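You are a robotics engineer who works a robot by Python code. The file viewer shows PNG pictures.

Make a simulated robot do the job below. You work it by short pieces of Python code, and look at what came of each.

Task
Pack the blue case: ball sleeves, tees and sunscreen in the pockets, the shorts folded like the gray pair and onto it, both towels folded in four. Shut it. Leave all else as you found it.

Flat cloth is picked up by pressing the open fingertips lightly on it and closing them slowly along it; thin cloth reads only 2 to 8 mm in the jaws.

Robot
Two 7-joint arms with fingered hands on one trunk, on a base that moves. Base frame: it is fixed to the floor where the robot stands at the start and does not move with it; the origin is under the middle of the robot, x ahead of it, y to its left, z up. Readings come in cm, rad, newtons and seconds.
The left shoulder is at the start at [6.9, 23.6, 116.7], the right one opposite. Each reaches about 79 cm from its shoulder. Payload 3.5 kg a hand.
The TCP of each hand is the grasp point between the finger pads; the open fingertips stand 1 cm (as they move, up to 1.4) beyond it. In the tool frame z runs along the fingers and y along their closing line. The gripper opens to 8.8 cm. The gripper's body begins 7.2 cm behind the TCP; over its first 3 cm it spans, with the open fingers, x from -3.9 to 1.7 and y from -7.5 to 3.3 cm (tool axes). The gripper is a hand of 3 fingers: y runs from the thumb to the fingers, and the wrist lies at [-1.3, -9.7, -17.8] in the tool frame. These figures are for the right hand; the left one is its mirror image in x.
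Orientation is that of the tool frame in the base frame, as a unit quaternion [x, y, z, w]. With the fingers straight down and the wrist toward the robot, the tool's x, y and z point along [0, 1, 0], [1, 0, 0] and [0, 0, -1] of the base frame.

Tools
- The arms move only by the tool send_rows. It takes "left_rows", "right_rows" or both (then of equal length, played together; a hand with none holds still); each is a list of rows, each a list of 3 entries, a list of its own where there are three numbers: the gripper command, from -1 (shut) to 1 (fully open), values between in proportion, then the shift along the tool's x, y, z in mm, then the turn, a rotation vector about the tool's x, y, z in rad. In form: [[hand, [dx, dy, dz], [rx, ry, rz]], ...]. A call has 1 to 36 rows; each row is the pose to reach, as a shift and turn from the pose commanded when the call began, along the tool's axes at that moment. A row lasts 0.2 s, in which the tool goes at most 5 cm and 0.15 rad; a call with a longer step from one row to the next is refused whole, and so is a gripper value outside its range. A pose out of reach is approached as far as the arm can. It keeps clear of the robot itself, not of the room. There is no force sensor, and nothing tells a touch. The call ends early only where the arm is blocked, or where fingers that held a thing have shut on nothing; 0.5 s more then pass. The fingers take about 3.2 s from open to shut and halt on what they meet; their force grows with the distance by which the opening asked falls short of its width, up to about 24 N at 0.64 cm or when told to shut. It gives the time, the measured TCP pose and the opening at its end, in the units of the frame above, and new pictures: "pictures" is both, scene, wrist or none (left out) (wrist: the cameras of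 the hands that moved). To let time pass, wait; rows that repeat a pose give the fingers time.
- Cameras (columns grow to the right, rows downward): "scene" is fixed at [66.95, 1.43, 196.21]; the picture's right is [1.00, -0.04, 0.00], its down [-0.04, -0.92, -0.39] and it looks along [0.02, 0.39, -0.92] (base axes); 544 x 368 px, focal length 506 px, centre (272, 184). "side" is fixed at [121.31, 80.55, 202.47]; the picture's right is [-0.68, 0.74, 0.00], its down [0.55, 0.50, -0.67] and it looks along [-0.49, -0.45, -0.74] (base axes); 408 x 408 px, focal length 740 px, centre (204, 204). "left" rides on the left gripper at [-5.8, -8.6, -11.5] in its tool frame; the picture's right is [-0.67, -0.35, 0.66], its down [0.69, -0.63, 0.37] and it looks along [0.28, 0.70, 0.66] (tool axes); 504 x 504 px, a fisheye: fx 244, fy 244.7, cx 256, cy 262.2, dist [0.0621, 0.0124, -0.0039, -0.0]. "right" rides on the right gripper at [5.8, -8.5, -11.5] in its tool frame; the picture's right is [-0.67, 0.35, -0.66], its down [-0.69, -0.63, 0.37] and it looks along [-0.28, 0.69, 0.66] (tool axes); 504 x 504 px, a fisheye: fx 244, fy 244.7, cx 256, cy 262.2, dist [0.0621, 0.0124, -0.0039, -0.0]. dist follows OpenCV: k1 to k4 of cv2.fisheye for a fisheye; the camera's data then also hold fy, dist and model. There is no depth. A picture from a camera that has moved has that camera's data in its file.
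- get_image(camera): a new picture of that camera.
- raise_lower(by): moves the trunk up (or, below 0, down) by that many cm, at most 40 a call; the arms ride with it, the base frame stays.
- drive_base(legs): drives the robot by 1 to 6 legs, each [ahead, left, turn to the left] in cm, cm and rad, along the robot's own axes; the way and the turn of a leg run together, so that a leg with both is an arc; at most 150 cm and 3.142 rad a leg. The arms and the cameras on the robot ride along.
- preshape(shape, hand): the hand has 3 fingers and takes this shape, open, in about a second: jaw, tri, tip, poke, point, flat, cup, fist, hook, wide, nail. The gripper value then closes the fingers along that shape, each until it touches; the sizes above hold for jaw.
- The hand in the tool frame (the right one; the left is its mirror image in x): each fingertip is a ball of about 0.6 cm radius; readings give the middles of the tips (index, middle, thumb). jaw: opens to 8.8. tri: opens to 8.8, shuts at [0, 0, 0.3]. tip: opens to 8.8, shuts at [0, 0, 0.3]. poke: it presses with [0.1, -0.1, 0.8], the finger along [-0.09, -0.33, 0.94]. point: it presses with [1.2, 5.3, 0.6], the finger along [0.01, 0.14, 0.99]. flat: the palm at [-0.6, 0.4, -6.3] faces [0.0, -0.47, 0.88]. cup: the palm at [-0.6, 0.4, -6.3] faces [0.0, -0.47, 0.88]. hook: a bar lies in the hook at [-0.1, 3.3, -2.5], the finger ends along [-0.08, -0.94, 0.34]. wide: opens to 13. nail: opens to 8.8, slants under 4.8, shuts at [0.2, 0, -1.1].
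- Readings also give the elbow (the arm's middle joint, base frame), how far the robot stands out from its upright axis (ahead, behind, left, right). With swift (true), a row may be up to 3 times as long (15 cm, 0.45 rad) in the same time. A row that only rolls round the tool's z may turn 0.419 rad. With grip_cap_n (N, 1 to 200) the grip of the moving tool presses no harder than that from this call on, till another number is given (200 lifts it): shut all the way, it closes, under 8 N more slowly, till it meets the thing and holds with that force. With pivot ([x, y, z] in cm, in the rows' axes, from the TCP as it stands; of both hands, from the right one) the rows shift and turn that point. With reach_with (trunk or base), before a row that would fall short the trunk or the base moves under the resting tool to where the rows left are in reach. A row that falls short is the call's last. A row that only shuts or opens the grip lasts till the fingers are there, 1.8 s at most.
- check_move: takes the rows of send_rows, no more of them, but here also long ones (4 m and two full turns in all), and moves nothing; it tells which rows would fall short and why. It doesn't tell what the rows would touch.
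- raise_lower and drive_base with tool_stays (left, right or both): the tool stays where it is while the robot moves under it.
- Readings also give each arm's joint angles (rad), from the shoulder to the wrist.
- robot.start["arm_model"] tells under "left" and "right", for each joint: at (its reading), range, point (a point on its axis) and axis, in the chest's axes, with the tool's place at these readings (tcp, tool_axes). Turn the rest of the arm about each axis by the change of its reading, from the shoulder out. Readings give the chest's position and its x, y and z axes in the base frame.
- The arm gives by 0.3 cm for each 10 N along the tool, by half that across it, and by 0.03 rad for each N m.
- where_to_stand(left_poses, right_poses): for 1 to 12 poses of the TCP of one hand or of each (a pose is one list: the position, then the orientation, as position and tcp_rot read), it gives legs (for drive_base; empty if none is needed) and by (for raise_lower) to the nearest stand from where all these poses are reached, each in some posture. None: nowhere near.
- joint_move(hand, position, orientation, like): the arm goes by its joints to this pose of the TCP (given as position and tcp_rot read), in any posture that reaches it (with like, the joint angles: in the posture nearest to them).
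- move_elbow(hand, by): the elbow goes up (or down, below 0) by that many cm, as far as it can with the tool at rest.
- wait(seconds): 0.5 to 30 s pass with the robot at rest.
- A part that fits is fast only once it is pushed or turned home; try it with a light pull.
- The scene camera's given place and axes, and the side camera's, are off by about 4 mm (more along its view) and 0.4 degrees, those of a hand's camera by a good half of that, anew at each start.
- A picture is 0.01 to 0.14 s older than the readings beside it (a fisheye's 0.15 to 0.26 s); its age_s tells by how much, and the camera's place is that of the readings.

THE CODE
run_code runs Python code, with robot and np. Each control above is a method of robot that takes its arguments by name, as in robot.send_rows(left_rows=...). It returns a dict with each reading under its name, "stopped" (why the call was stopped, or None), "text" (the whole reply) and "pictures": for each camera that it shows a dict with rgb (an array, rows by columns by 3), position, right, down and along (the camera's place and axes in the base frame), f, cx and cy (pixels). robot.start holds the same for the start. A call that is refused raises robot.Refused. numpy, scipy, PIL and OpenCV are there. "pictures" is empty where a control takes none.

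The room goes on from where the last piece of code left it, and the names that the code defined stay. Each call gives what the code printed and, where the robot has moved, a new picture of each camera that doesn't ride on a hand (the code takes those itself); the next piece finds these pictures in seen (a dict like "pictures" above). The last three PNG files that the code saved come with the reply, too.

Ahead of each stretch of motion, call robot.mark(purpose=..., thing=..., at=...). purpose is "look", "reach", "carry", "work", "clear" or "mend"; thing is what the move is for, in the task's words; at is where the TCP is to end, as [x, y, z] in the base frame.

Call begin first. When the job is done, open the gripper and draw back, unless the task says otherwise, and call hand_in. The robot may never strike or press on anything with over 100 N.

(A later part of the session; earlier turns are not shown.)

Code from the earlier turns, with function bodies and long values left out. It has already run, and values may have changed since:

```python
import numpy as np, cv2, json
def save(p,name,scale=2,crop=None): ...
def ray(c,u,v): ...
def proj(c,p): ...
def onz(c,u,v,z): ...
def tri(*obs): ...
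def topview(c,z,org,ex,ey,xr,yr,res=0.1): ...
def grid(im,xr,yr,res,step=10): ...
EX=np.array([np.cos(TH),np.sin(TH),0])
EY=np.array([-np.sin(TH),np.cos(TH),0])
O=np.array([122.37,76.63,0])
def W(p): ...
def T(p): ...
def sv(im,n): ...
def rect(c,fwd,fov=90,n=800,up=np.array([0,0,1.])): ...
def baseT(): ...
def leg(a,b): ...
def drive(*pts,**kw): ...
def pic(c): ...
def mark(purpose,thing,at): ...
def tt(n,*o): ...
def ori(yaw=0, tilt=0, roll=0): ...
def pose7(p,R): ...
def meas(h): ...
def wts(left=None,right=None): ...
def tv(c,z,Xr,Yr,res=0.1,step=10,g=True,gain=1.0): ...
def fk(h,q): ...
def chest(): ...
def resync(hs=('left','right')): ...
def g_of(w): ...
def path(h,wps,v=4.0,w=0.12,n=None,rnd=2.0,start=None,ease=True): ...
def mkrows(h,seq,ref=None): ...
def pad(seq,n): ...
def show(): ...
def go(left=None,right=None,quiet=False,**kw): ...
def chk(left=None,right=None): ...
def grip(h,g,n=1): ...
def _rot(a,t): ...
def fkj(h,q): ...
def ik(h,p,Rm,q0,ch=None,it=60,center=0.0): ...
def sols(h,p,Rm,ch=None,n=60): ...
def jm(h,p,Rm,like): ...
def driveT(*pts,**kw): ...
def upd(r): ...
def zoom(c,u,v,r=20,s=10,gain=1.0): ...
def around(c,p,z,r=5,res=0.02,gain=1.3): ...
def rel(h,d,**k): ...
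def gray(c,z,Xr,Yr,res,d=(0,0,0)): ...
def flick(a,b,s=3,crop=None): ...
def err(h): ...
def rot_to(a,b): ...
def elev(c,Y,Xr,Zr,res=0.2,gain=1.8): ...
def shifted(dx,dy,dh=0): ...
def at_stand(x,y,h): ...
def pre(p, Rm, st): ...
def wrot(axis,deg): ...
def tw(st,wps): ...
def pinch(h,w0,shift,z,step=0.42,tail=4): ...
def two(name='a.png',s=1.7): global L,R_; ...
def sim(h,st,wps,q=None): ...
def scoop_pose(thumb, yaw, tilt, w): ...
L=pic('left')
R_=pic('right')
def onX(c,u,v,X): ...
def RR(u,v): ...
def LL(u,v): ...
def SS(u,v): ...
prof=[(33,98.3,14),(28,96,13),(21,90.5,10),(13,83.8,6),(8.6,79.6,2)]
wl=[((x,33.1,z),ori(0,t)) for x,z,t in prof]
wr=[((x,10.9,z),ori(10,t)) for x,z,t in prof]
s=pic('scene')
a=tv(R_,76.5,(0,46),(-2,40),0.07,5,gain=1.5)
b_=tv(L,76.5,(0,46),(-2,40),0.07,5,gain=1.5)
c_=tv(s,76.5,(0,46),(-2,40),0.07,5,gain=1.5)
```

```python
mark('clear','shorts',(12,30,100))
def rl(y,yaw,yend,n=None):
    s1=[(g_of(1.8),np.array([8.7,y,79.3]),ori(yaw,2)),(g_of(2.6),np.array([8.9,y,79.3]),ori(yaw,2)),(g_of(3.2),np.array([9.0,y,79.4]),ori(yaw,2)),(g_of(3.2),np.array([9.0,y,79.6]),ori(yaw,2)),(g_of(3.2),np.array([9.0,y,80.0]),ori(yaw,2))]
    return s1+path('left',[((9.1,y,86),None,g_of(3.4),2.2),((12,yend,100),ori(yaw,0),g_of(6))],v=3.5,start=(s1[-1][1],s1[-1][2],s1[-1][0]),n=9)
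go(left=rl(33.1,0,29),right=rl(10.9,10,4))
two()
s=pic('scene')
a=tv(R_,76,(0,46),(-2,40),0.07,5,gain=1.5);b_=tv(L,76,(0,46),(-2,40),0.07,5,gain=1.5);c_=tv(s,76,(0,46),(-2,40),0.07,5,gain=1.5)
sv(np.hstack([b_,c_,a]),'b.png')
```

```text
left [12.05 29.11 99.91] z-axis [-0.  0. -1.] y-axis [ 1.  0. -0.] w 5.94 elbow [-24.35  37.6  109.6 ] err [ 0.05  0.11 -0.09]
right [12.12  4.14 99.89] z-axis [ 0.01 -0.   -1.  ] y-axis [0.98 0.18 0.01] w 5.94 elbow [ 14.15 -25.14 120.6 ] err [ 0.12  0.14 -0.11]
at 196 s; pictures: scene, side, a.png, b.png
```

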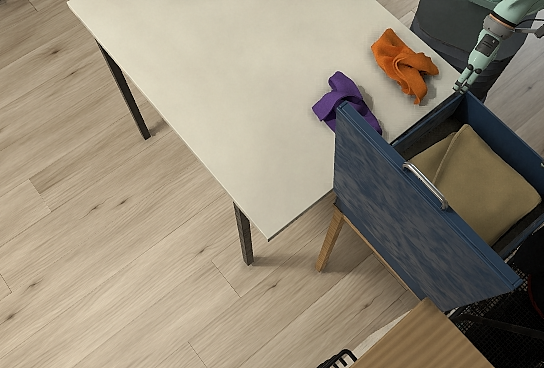

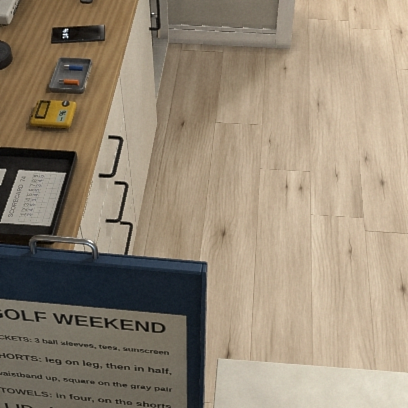

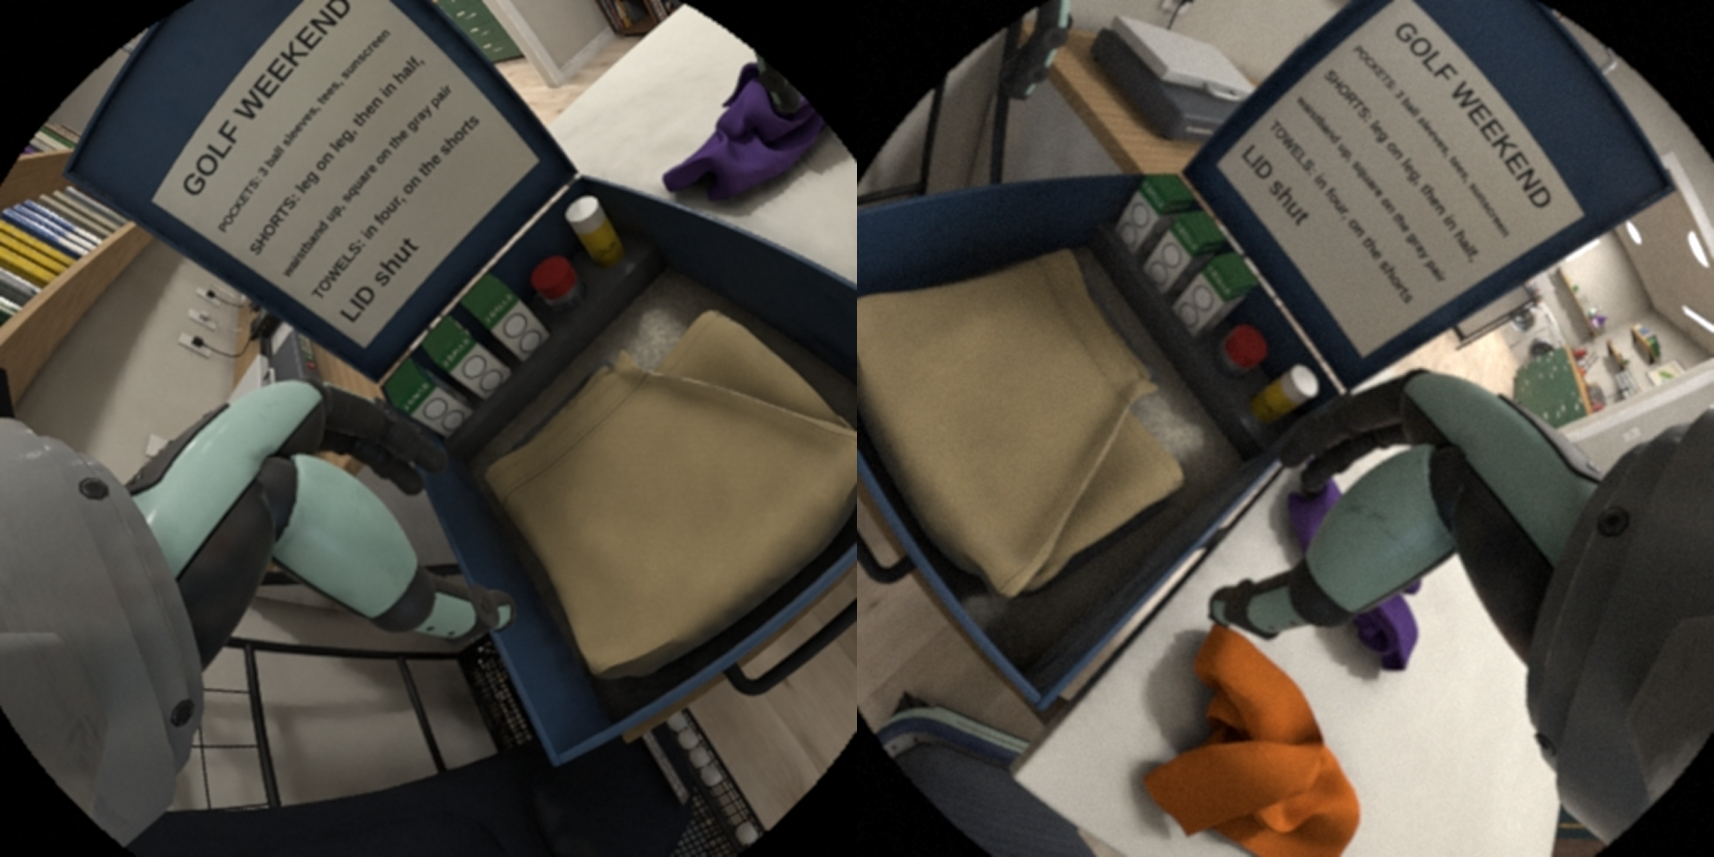

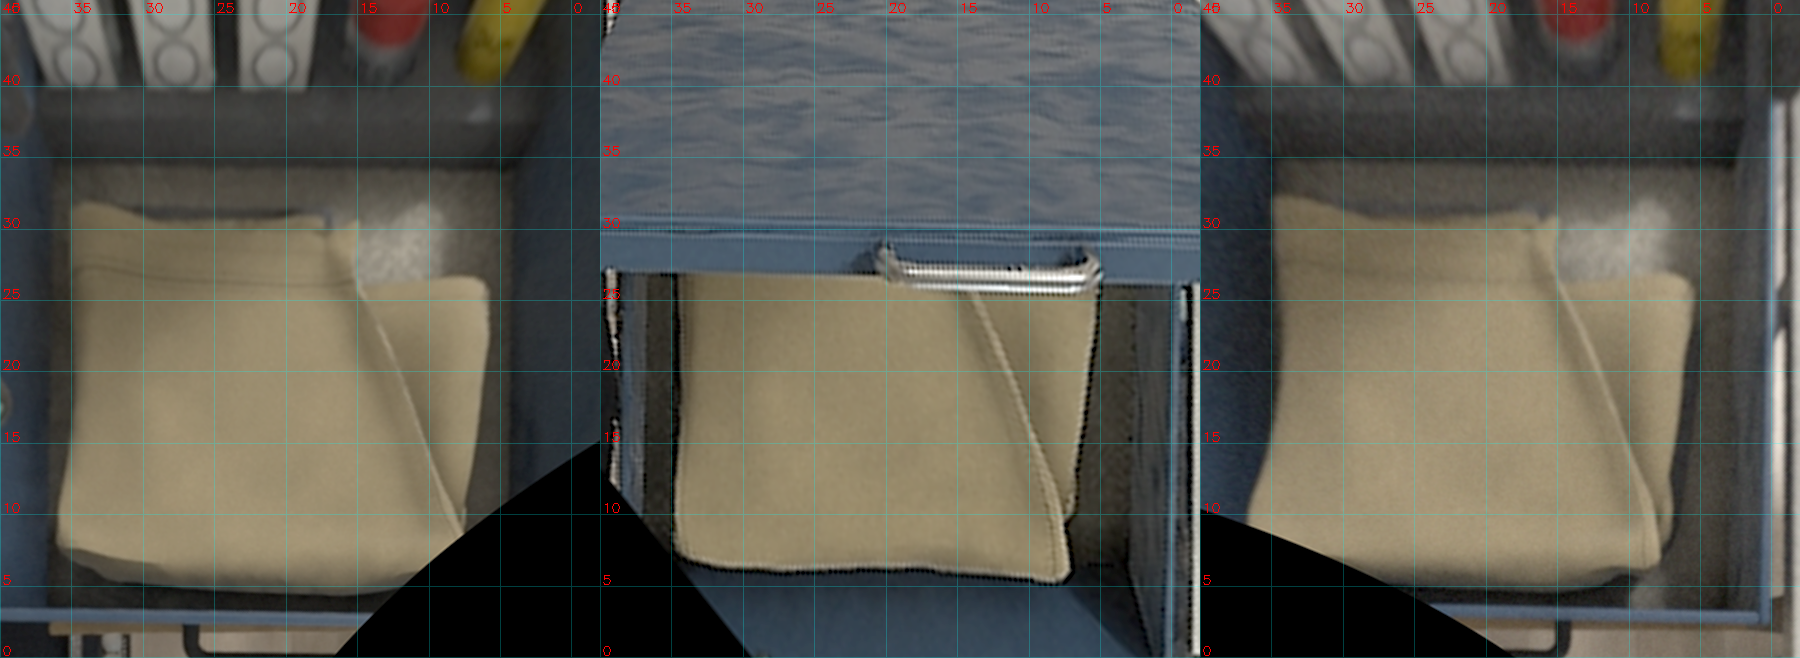

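```python
P31=dict(L=L,R=R_,S=s)
# average several scene frames to cut the grain
def avg(cam,n=6):
    ps=[pic(cam) for _ in range(n)];c=dict(ps[-1]);c['rgb']=np.mean([p['rgb'].astype(float) for p in ps],0).round().astype(np.uint8);return c
SA=avg('scene');RA=avg('right');LA=avg('left')
sv(np.hstack([tv(SA,83.5,(-2,44),(-32,4),0.045,5,gain=1.5),tv(RA,83.5,(-2,44),(-32,4),0.045,5,gain=1.5)]),'a.png')
for k_,v_ in sorted([(k,v) for k,v in globals().items() if k[0]=='P' and k[1:].isdigit()],key=lambda t:int(t[0][1:])):
    try: print(k_,{kk:np.round(T(np.array(c['position']))).tolist() for kk,c in v_.items() if isinstance(c,dict) and 'position' in c})
    except Exception as e: print(k_,type(v_),e)
```

```text
P0 {'scene': [90.0, 26.0, 196.0], 'side': [-2.0, -4.0, 202.0], 'left': [98.0, -19.0, 139.0], 'right': [113.0, 9.0, 132.0]}
P1 {'left': [80.0, -117.0, 139.0], 'right': [77.0, -85.0, 132.0]}
P2 {'left': [-13.0, -15.0, 139.0], 'right': [-7.0, -47.0, 132.0]}
P3 {'left': [-14.0, -16.0, 129.0], 'right': [-7.0, -47.0, 122.0]}
P4 {'right': [-8.0, -60.0, 108.0]}
P5 {'left': [34.0, -26.0, 114.0], 'right': [5.0, -62.0, 121.0]}
P6 {'left': [31.0, 28.0, 112.0], 'right': [5.0, -31.0, 121.0]}
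P7 {'left': [33.0, 28.0, 101.0], 'right': [5.0, -30.0, 121.0]}
P8 {'left': [33.0, 28.0, 99.0], 'right': [5.0, -30.0, 121.0]}
P9 {'left': [11.0, -11.0, 112.0], 'right': [5.0, -30.0, 121.0]}
P10 {'left': [34.0, 22.0, 102.0], 'right': [5.0, -30.0, 121.0]}
P11 {'left': [11.0, -20.0, 110.0], 'right': [5.0, -30.0, 121.0]}
P12 {'left': [34.0, 15.0, 102.0], 'right': [5.0, -30.0, 121.0]}
P13 {'left': [34.0, 15.0, 97.0], 'right': [5.0, -31.0, 121.0]}
P14 {'left': [34.0, 17.0, 99.0], 'right': [5.0, -30.0, 121.0]}
P15 {'left': [34.0, 17.0, 99.0], 'right': [5.0, -30.0, 121.0]}
P16 {'left': [34.0, -16.0, 108.0], 'right': [5.0, -40.0, 121.0]}
P17 {'left': [32.0, 16.0, 98.0], 'right': [5.0, -40.0, 121.0]}
P18 {'left': [32.0, 16.0, 97.0], 'right': [5.0, -40.0, 121.0]}
P19 {'left': [32.0, 16.0, 96.0]}
P20 {'left': [24.0, 23.0, 112.0], 'right': [29.0, 7.0, 109.0]}
P21 {'left': [24.0, 23.0, 112.0], 'right': [32.0, 8.0, 99.0]}
P22 {'left': [24.0, 23.0, 111.0], 'right': [32.0, 8.0, 98.0]}
P23 {'left': [24.0, 23.0, 112.0], 'right': [32.0, 8.0, 95.0]}
P24 {'left': [11.0, 6.0, 106.0], 'right': [32.0, -8.0, 113.0]}
P25 {'left': [-4.0, -34.0, 107.0], 'right': [22.0, -33.0, 113.0]}
P26 {'right': [41.0, -40.0, 105.0]}
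P27 {'L': [13.0, -56.0, 125.0], 'R': [12.0, -68.0, 125.0]}
P28 {'L': [12.0, 26.0, 125.0], 'R': [11.0, 14.0, 125.0], 'S': [90.0, 26.0, 196.0], 'D': [-2.0, -4.0, 202.0]}
P29 {'L': [24.0, 27.0, 109.0], 'R': [23.0, 15.0, 109.0]}
P30 {'L': [-0.0, 27.0, 91.0], 'R': [-1.0, 15.0, 91.0], 'S': [90.0, 26.0, 196.0]}
P31 {'L': [4.0, 23.0, 111.0], 'R': [3.0, 8.0, 111.0], 'S': [90.0, 26.0, 196.0]}
at 196 s; pictures: a.png
```

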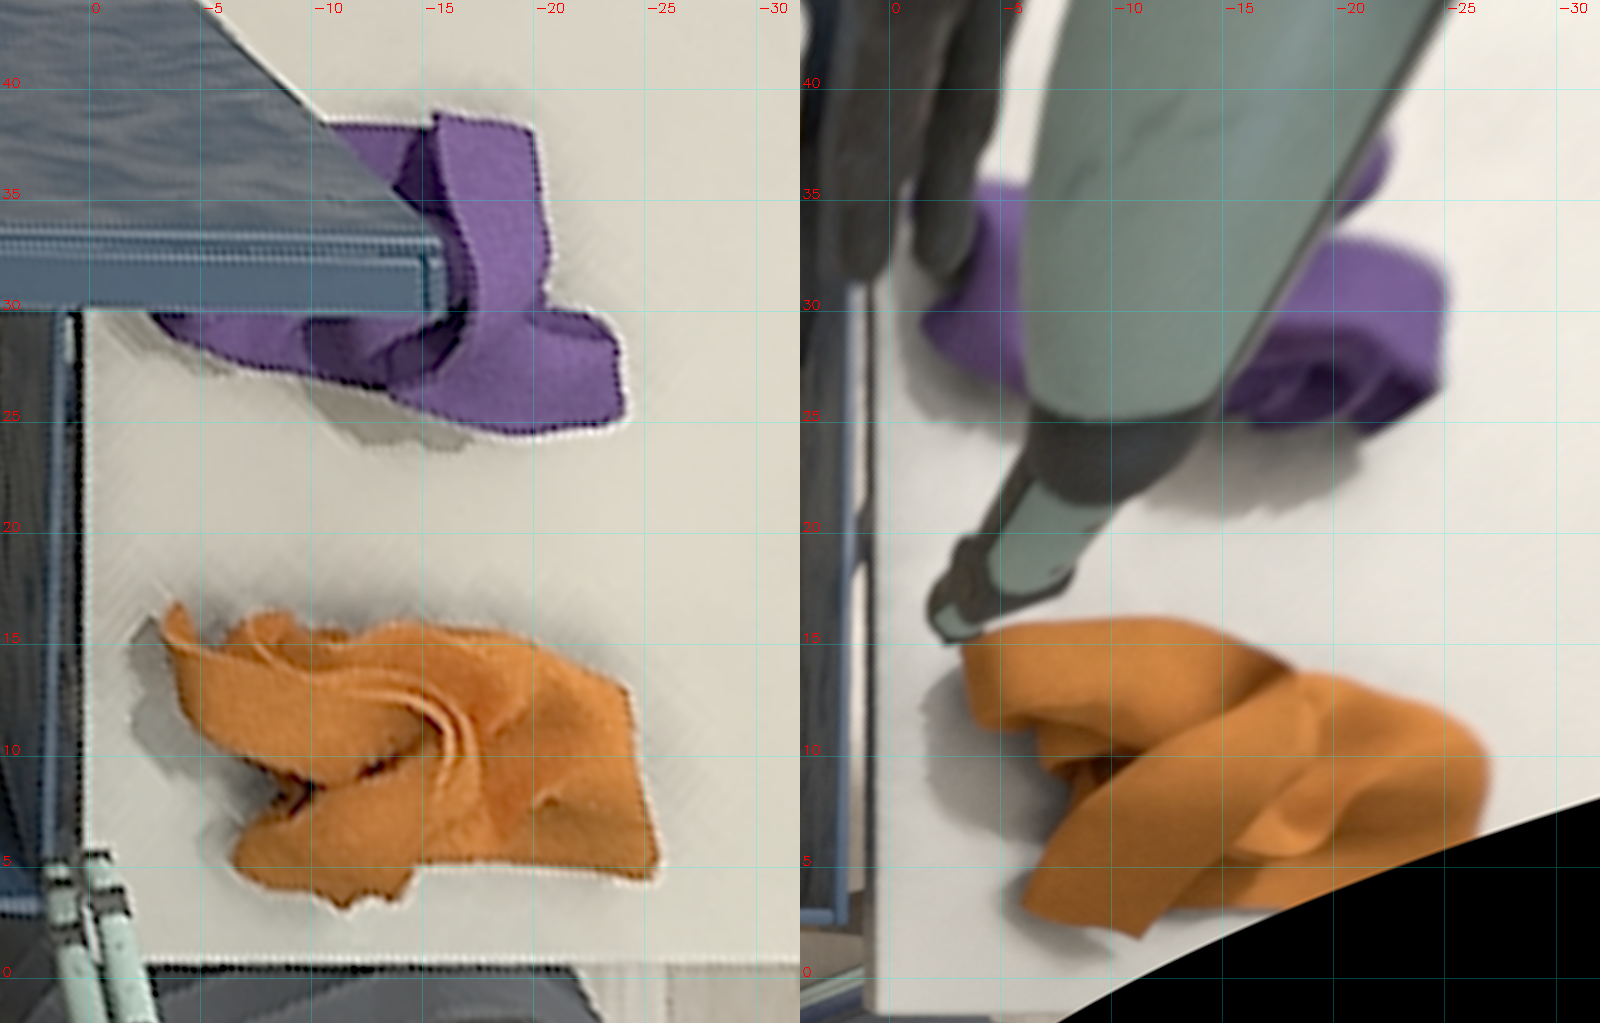

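```python
def look(c,p,half=16,n=560,gain=1.4,up=(1,0,0.3)):
    # pinhole view from camera c centred on T-point p
    o=T(np.array(c['position'],float));d=np.array(p,float)-o;D=np.linalg.norm(d);d/=D
    u=np.array([0,0,1.]) if abs(d[2])<0.85 else np.array([1.,0,0])
    r=np.cross(d,u);r/=np.linalg.norm(r);dn=np.cross(d,r)
    t=np.linspace(-half,half,n);A,B=np.meshgrid(t,t)
    Pt=np.array(p,float)+A[...,None]*r+B[...,None]*dn
    Wp=O+Pt[...,0:1]*EX+Pt[...,1:2]*EY+Pt[...,2:3]*np.array([0,0,1.])
    uv=proj(c,Wp).astype(np.float32)-0.5
    im=cv2.remap(c['rgb'],uv[...,0],uv[...,1],cv2.INTER_CUBIC)
    im=(255*(im/255.)**(1/gain)).astype(np.uint8)
    return im,uv
def views(p,half=16,n=440,top=12):
    out=[]
    for k_,v_ in [(k,v) for k,v in globals().items() if k[0]=='P' and k[1:].isdigit()]:
        for kk,c in v_.items():
            if not(isinstance(c,dict) and 'position' in c): continue
            o=T(np.array(c['position']));im,uv=look(c,p,half,n)
            hsv=cv2.cvtColor(im,cv2.COLOR_RGB2HSV)
            out.append((k_+kk[0],o,im,hsv,np.linalg.norm(o-p)))
    return out
def montage(p,hue,half=16,n=440,top=12,name='a.png'):
    vs=views(np.array(p,float),half,n)
    sc=[]
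    for nm,o,im,hsv,D in vs:
        m=((hsv[...,0]>=hue[0])&(hsv[...,0]<=hue[1])&(hsv[...,1]>hue[2])).mean()
        sc.append((m/D if m>0.06 else 0,nm,o,im))
    sc.sort(key=lambda t:-t[0]);sel=[]
    for s_,nm,o,im in sc:
        if s_>0 and all(np.linalg.norm(o-o2)>4 for _,o2,_ in sel): sel.append((nm,o,im))
    ims=[]
    for nm,o,im in sel[:top]:
        im=im.copy();cv2.putText(im,nm+str(np.round(o).astype(int)),(3,14),0,0.5,(255,0,0),1);ims.append(im)
    while len(ims)%4: ims.append(np.zeros_like(ims[0]))
    sv(np.vstack([np.hstack(ims[i:i+4]) for i in range(0,len(ims),4)]),name)
montage((9,-14,83.5),(8,18,150),name='a.png')
montage((31,-12,83.5),(125,150,70),name='b.png')
```

```text
at 196 s; pictures: a.png, b.png
```

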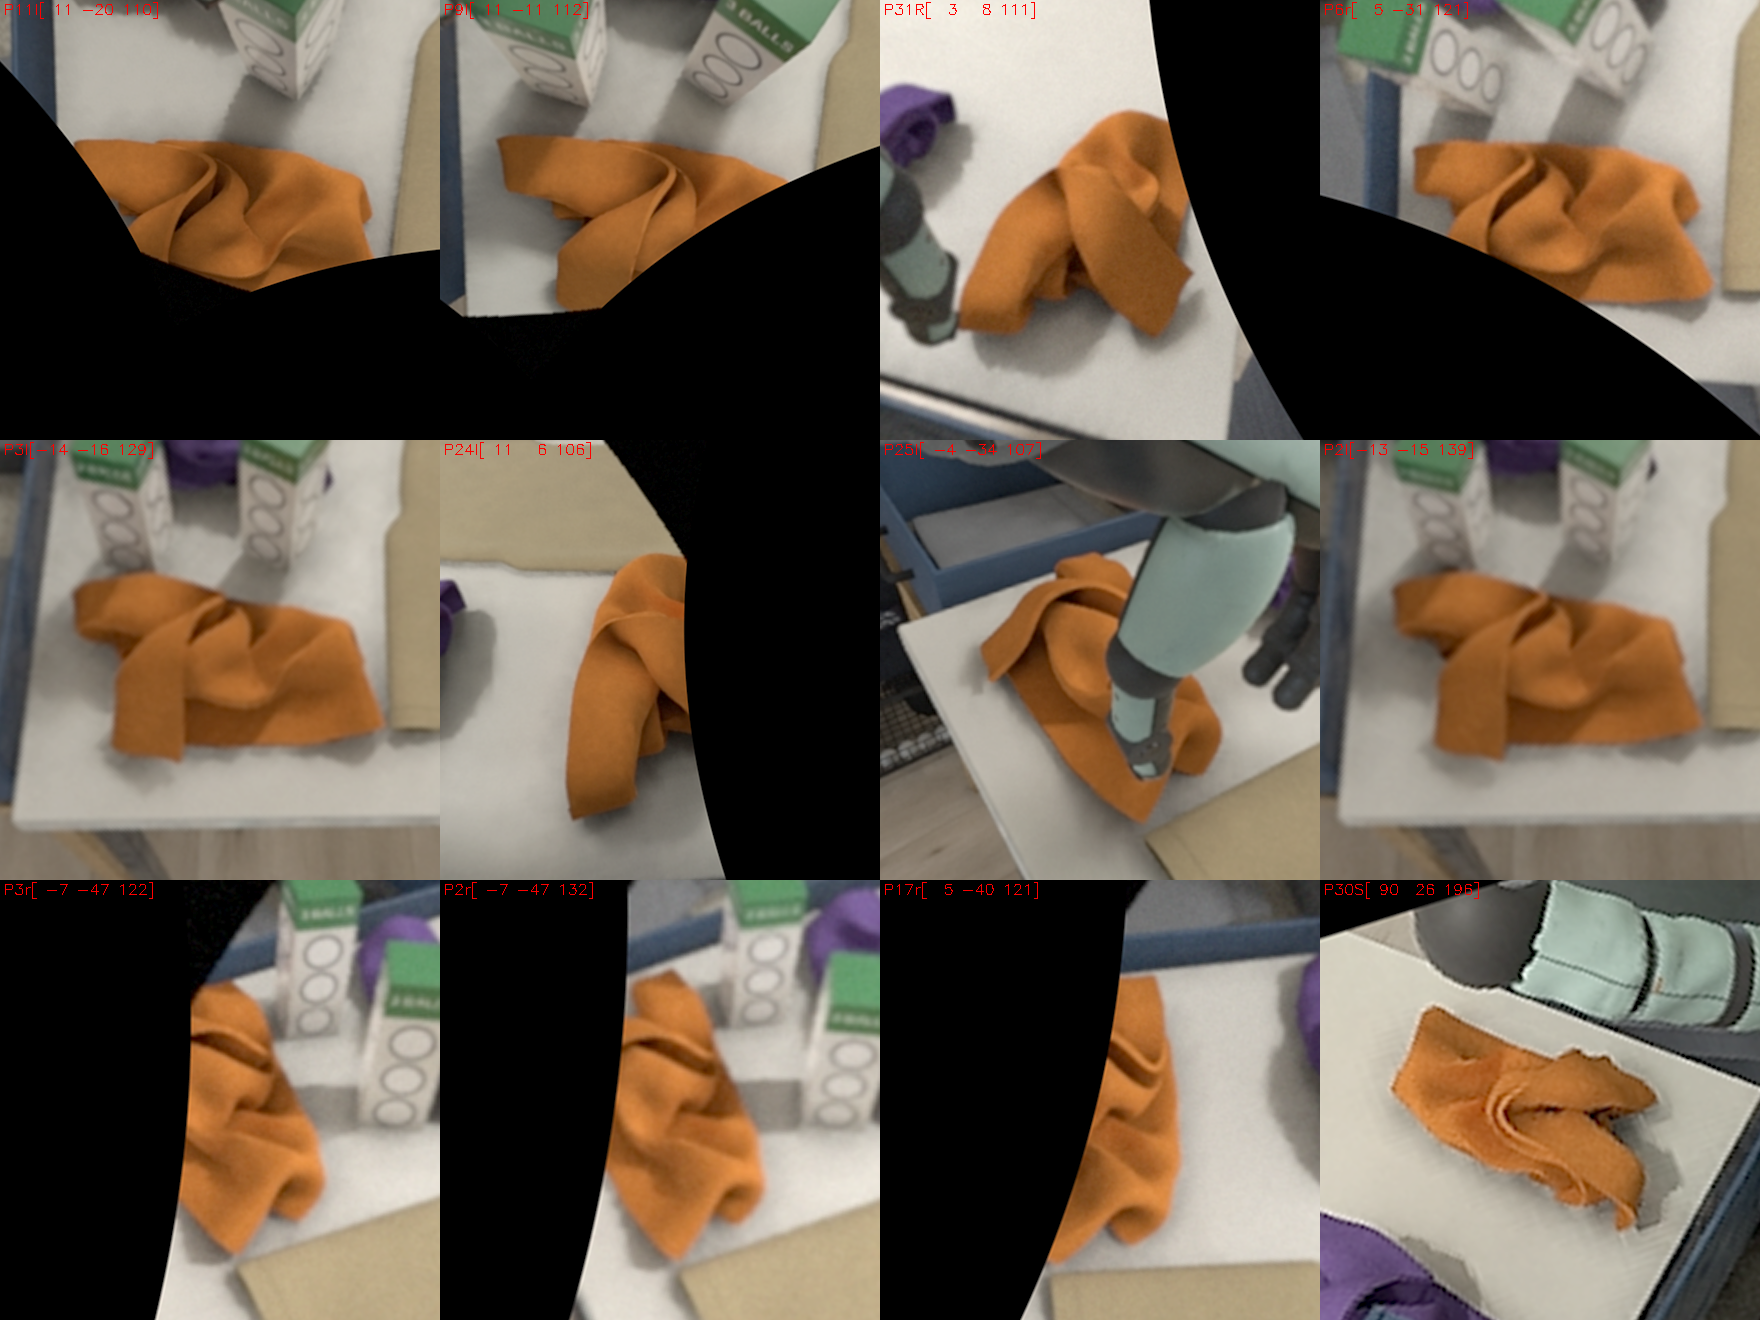

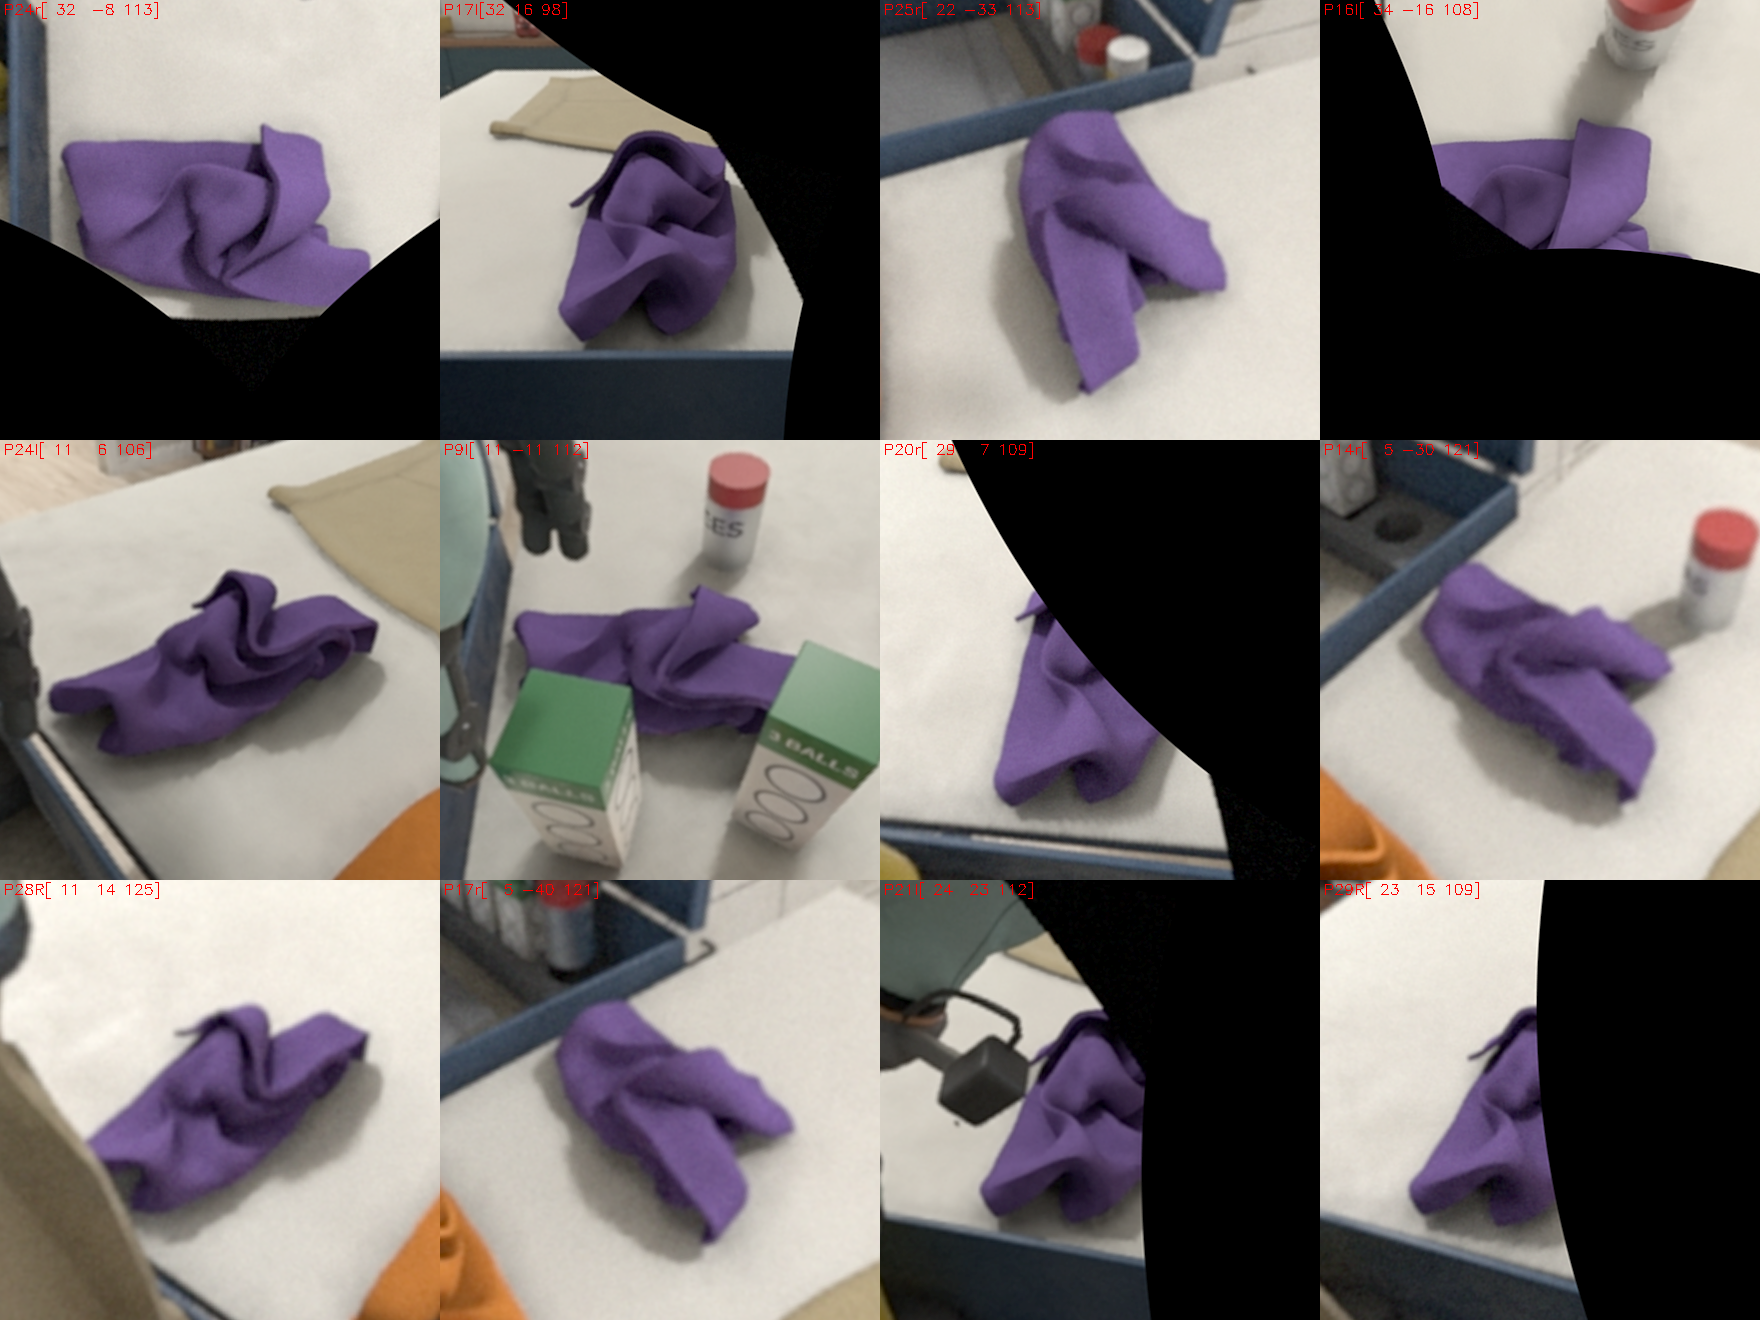

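```python
def getc(nm):
    import re
    m=re.match(r'(P\d+)(\w)',nm);d=globals()[m.group(1)]
    return [c for k,c in d.items() if k[0]==m.group(2) and isinstance(c,dict)][0] if not (m.group(2)=='s') else d['scene']
VW={}
def sheet(names,p,half=10,n=590,cols=3,name='a.png',gain=1.5):
    ims=[];VW.clear()
    for i,nm in enumerate(names):
        c=getc(nm) if isinstance(nm,str) else nm
        im,uv=look(c,np.array(p,float),half,n,gain);im=im.copy()
        cv2.putText(im,(nm if isinstance(nm,str) else str(i))+str(np.round(T(np.array(c['position']))).astype(int)),(3,14),0,0.5,(255,0,0),1)
        ims.append(im);VW[i]=(c,uv)
    VW['n']=n;VW['cols']=cols
    while len(ims)%cols: ims.append(np.zeros_like(ims[0]))
    sv(np.vstack([np.hstack(ims[i:i+cols]) for i in range(0,len(ims),cols)]),name)
def px(x,y):
    n=VW['n'];c,uv=VW[(y//n)*VW['cols']+x//n];u,v=uv[y%n,x%n]+0.5;return (c,float(u),float(v))
def t3(nm,*xy): return tt(nm,*[px(*q) for q in xy])
P31['R']=RA;P31['L']=LA;P31['S']=SA
sheet(['P31R','P3l','P25l','P9l','P24l','P31S'],(9,-10,84.5),half=11)
```

```text
at 196 s; pictures: a.png
```

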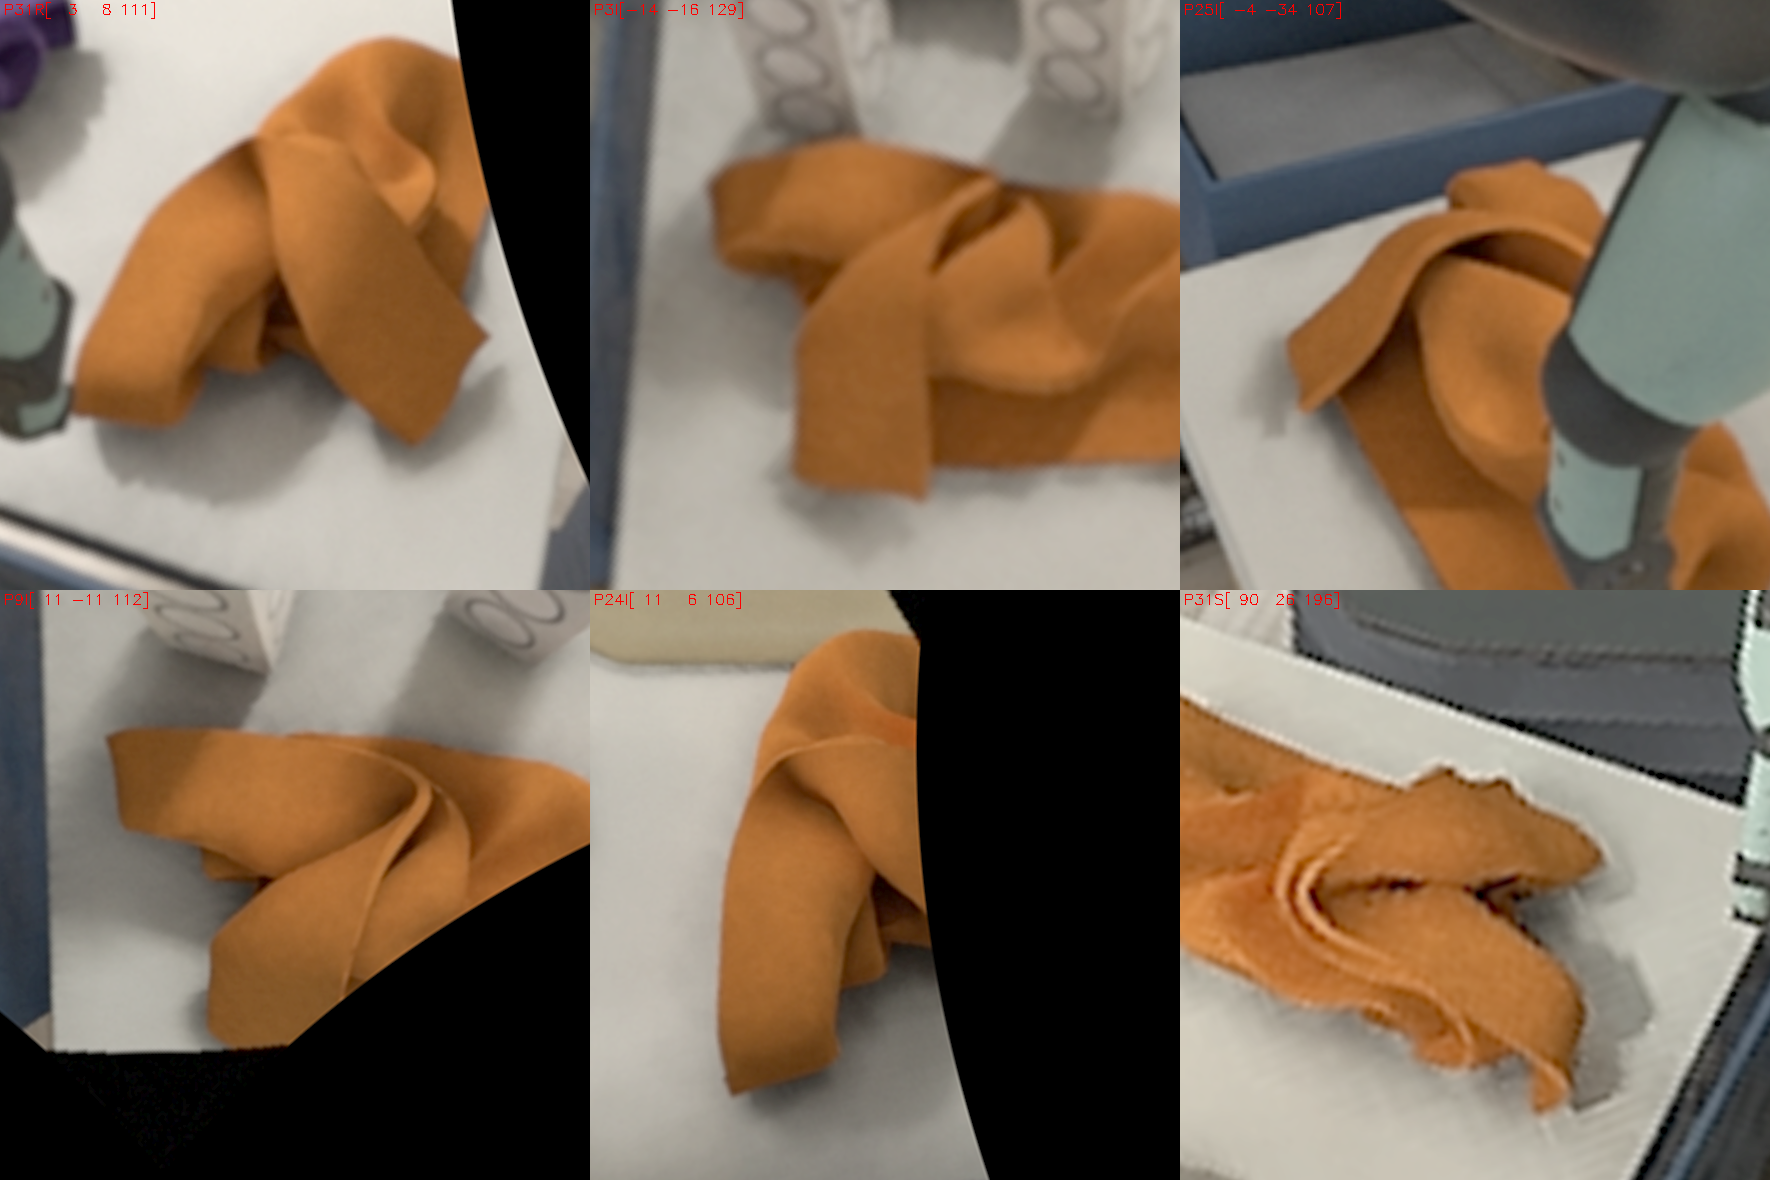

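```python
t3('A corner',(488,337),(924,498),(1304,412))
t3('A fold end',(415,444),(797,480),(1288,347),(212,1035))
t3('B corner',(75,410),(708,185),(108,738),(732,1094),(1545,1110))
t3('B fold end',(178,422),(722,262),(122,828),(836,1060))
t3('V apex',(262,135),(998,176),(432,795),(790,755),(1303,890))
sheet(['P24r','P17l','P25r','P16l','P24l','P28R'],(31,-17,84.5),half=11)
```

```text
A corner [  1.61 -11.34  83.12] [0.16, 0.16, 0.03]
A fold end [ 2.78 -6.57 82.1 ] [0.49, 0.17, 0.27, 0.19]
B corner [15.16 -3.19 82.91] [0.4, 0.68, 0.76, 0.35, 1.26]
B fold end [11.11 -3.58 84.2 ] [0.22, 0.13, 0.11, 0.19]
V apex [ 12.42 -14.92  86.56] [0.52, 0.47, 0.27, 0.29, 0.74]
at 196 s; pictures: a.png
```

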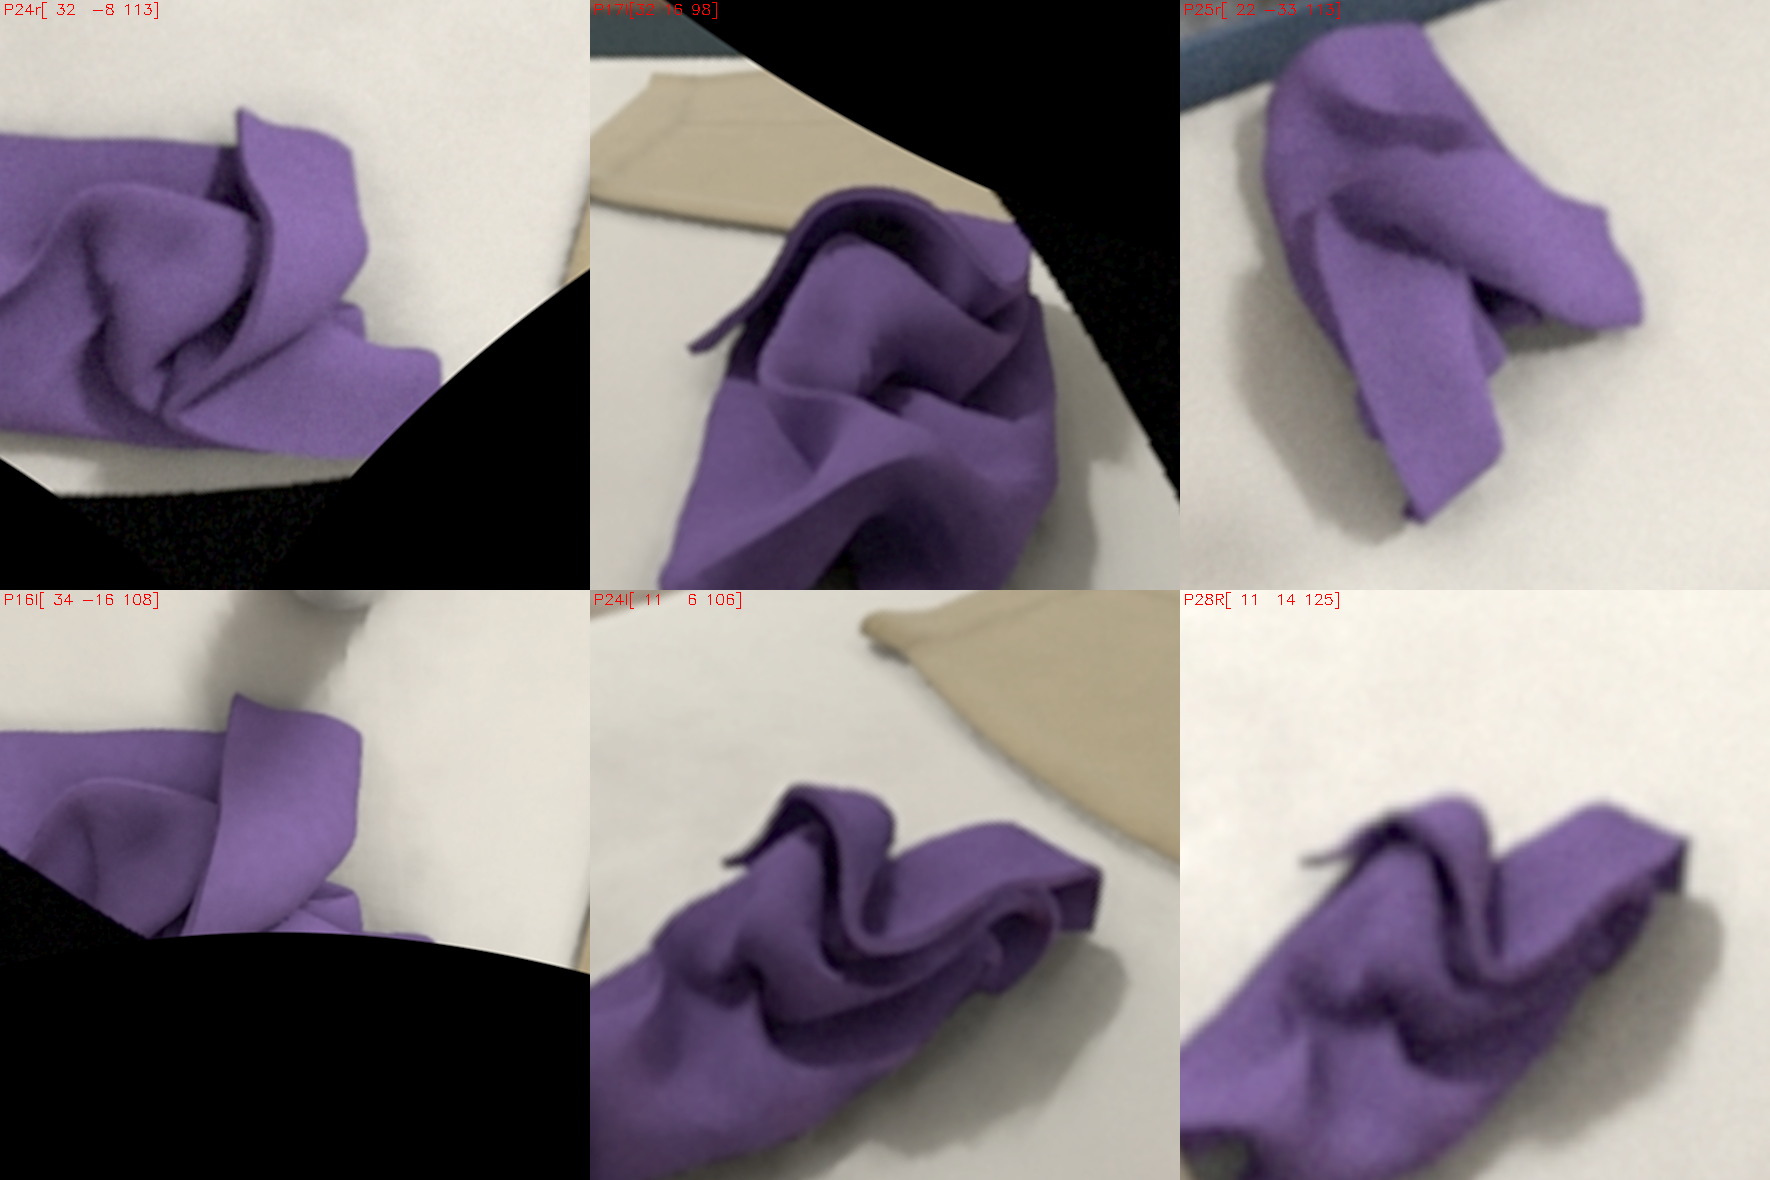

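```python
t3("A' corner",(241,108),(692,350),(1604,209),(236,695),(725,862),(1304,860))
t3("A' fold end",(345,145),(1642,318),(360,735))
t3("B' curl top",(1425,522),(1102,870),(1690,838))
t3("B' corner",(1406,516),(1094,930),(1682,893))
t3("B' fold top",(440,360),(1502,450),(1012,822),(1606,804))
t3("apex",(170,420),(1322,205),(875,945),(1495,980))
sheet(['P24l','P31R','P29R','P9l','P17r','P14r'],(26,-21,84.5),half=6,gain=2.0)
```

```text
A' corner [ 38.02 -15.15  83.29] [0.1, 0.14, 0.2, 0.32, 0.08, 0.31]
A' fold end [ 36.9  -19.82  82.19] [0.09, 0.13, 0.22]
B' curl top [ 25.46 -23.69  84.22] [0.13, 0.22, 0.09]
B' corner [ 25.04 -22.59  82.27] [0.08, 0.06, 0.11]
B' fold top [ 28.73 -22.79  85.17] [0.33, 0.39, 0.64, 0.1]
apex [ 27.1  -12.09  86.73] [0.11, 0.23, 0.11, 0.06]
at 196 s; pictures: a.png
```

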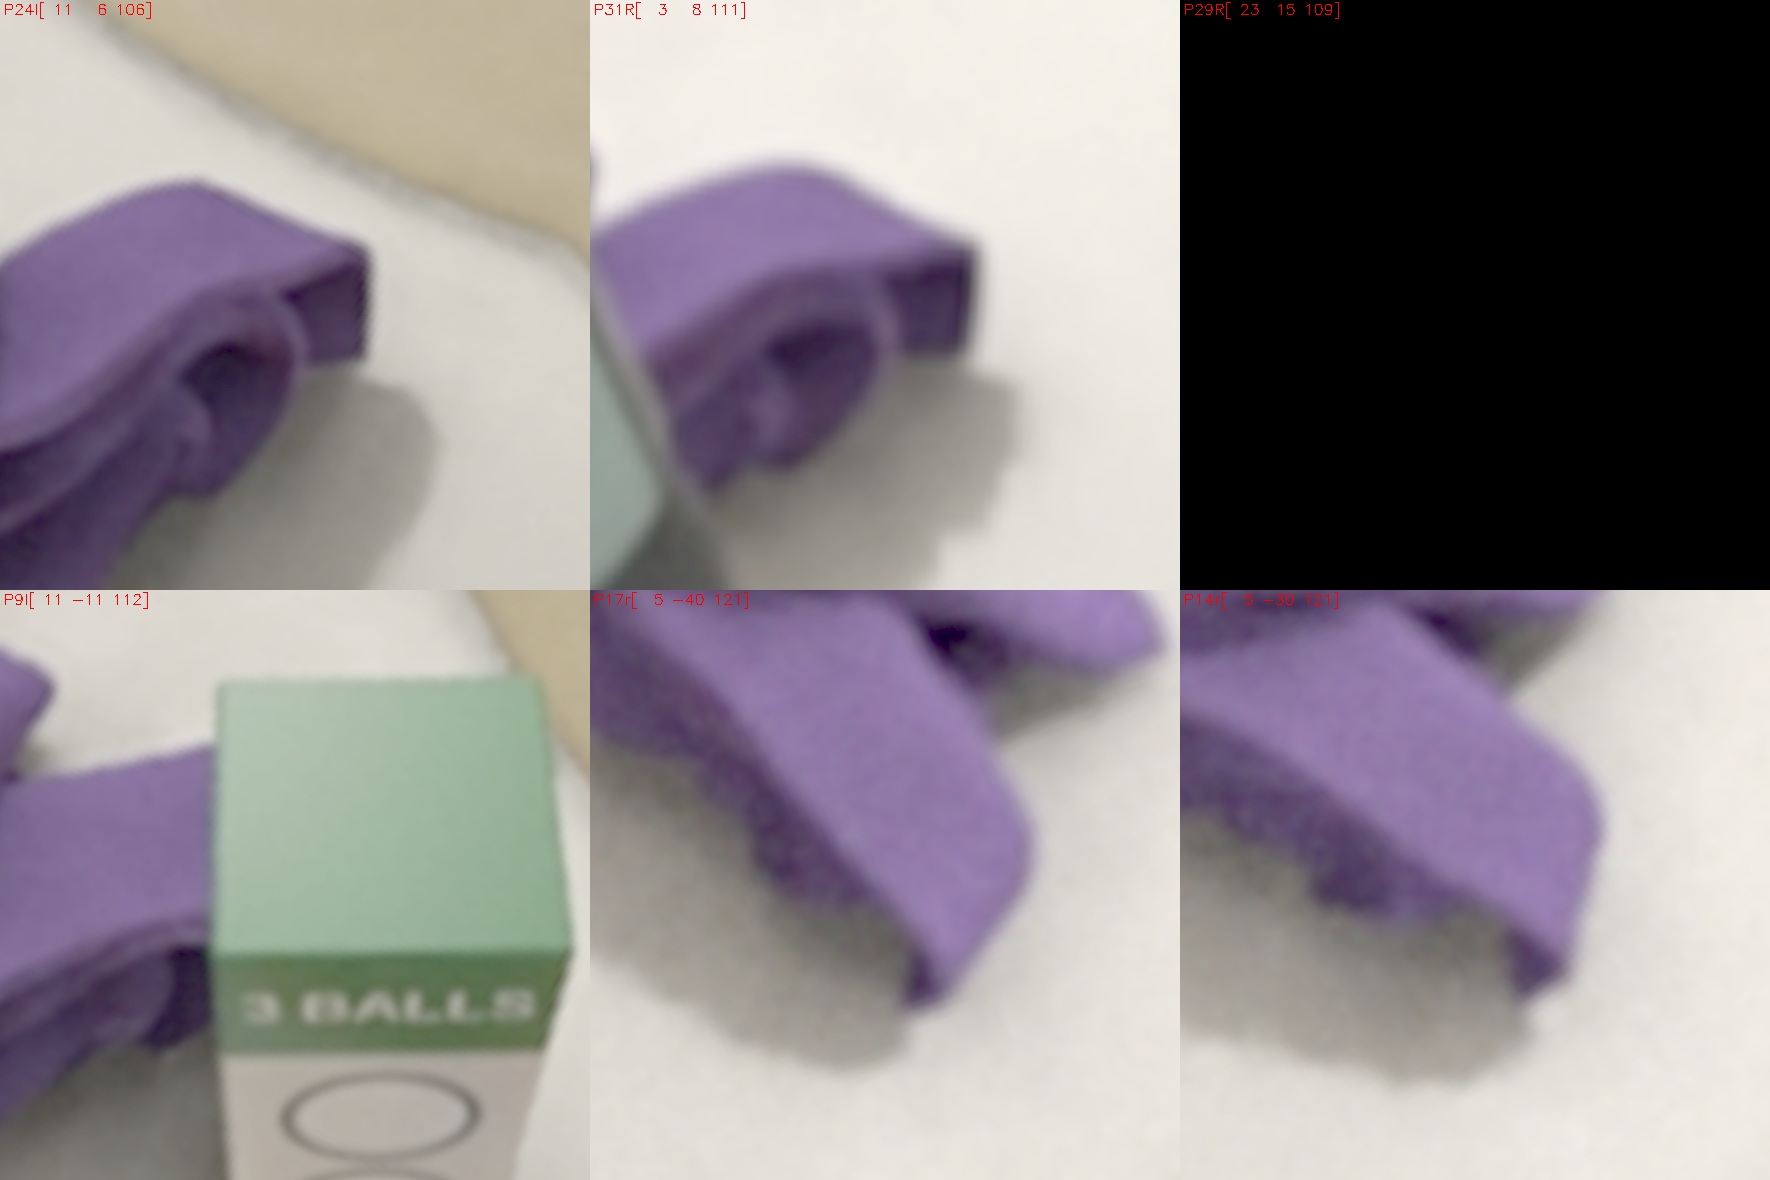

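```python
sheet(['P31S','P9l','P24l','P31R','P6r','P11l'],(14,-6,84.5),half=6,gain=1.8)
print([ (j['range']) for j in robot.start['arm_model']['left']['joints']] if 'joints' in robot.start['arm_model']['left'] else robot.start['arm_model']['left'].keys())
```

```text
dict_keys(['at', 'range', 'point', 'axis', 'slides', 'tcp', 'tool_axes'])
at 196 s; pictures: a.png
```

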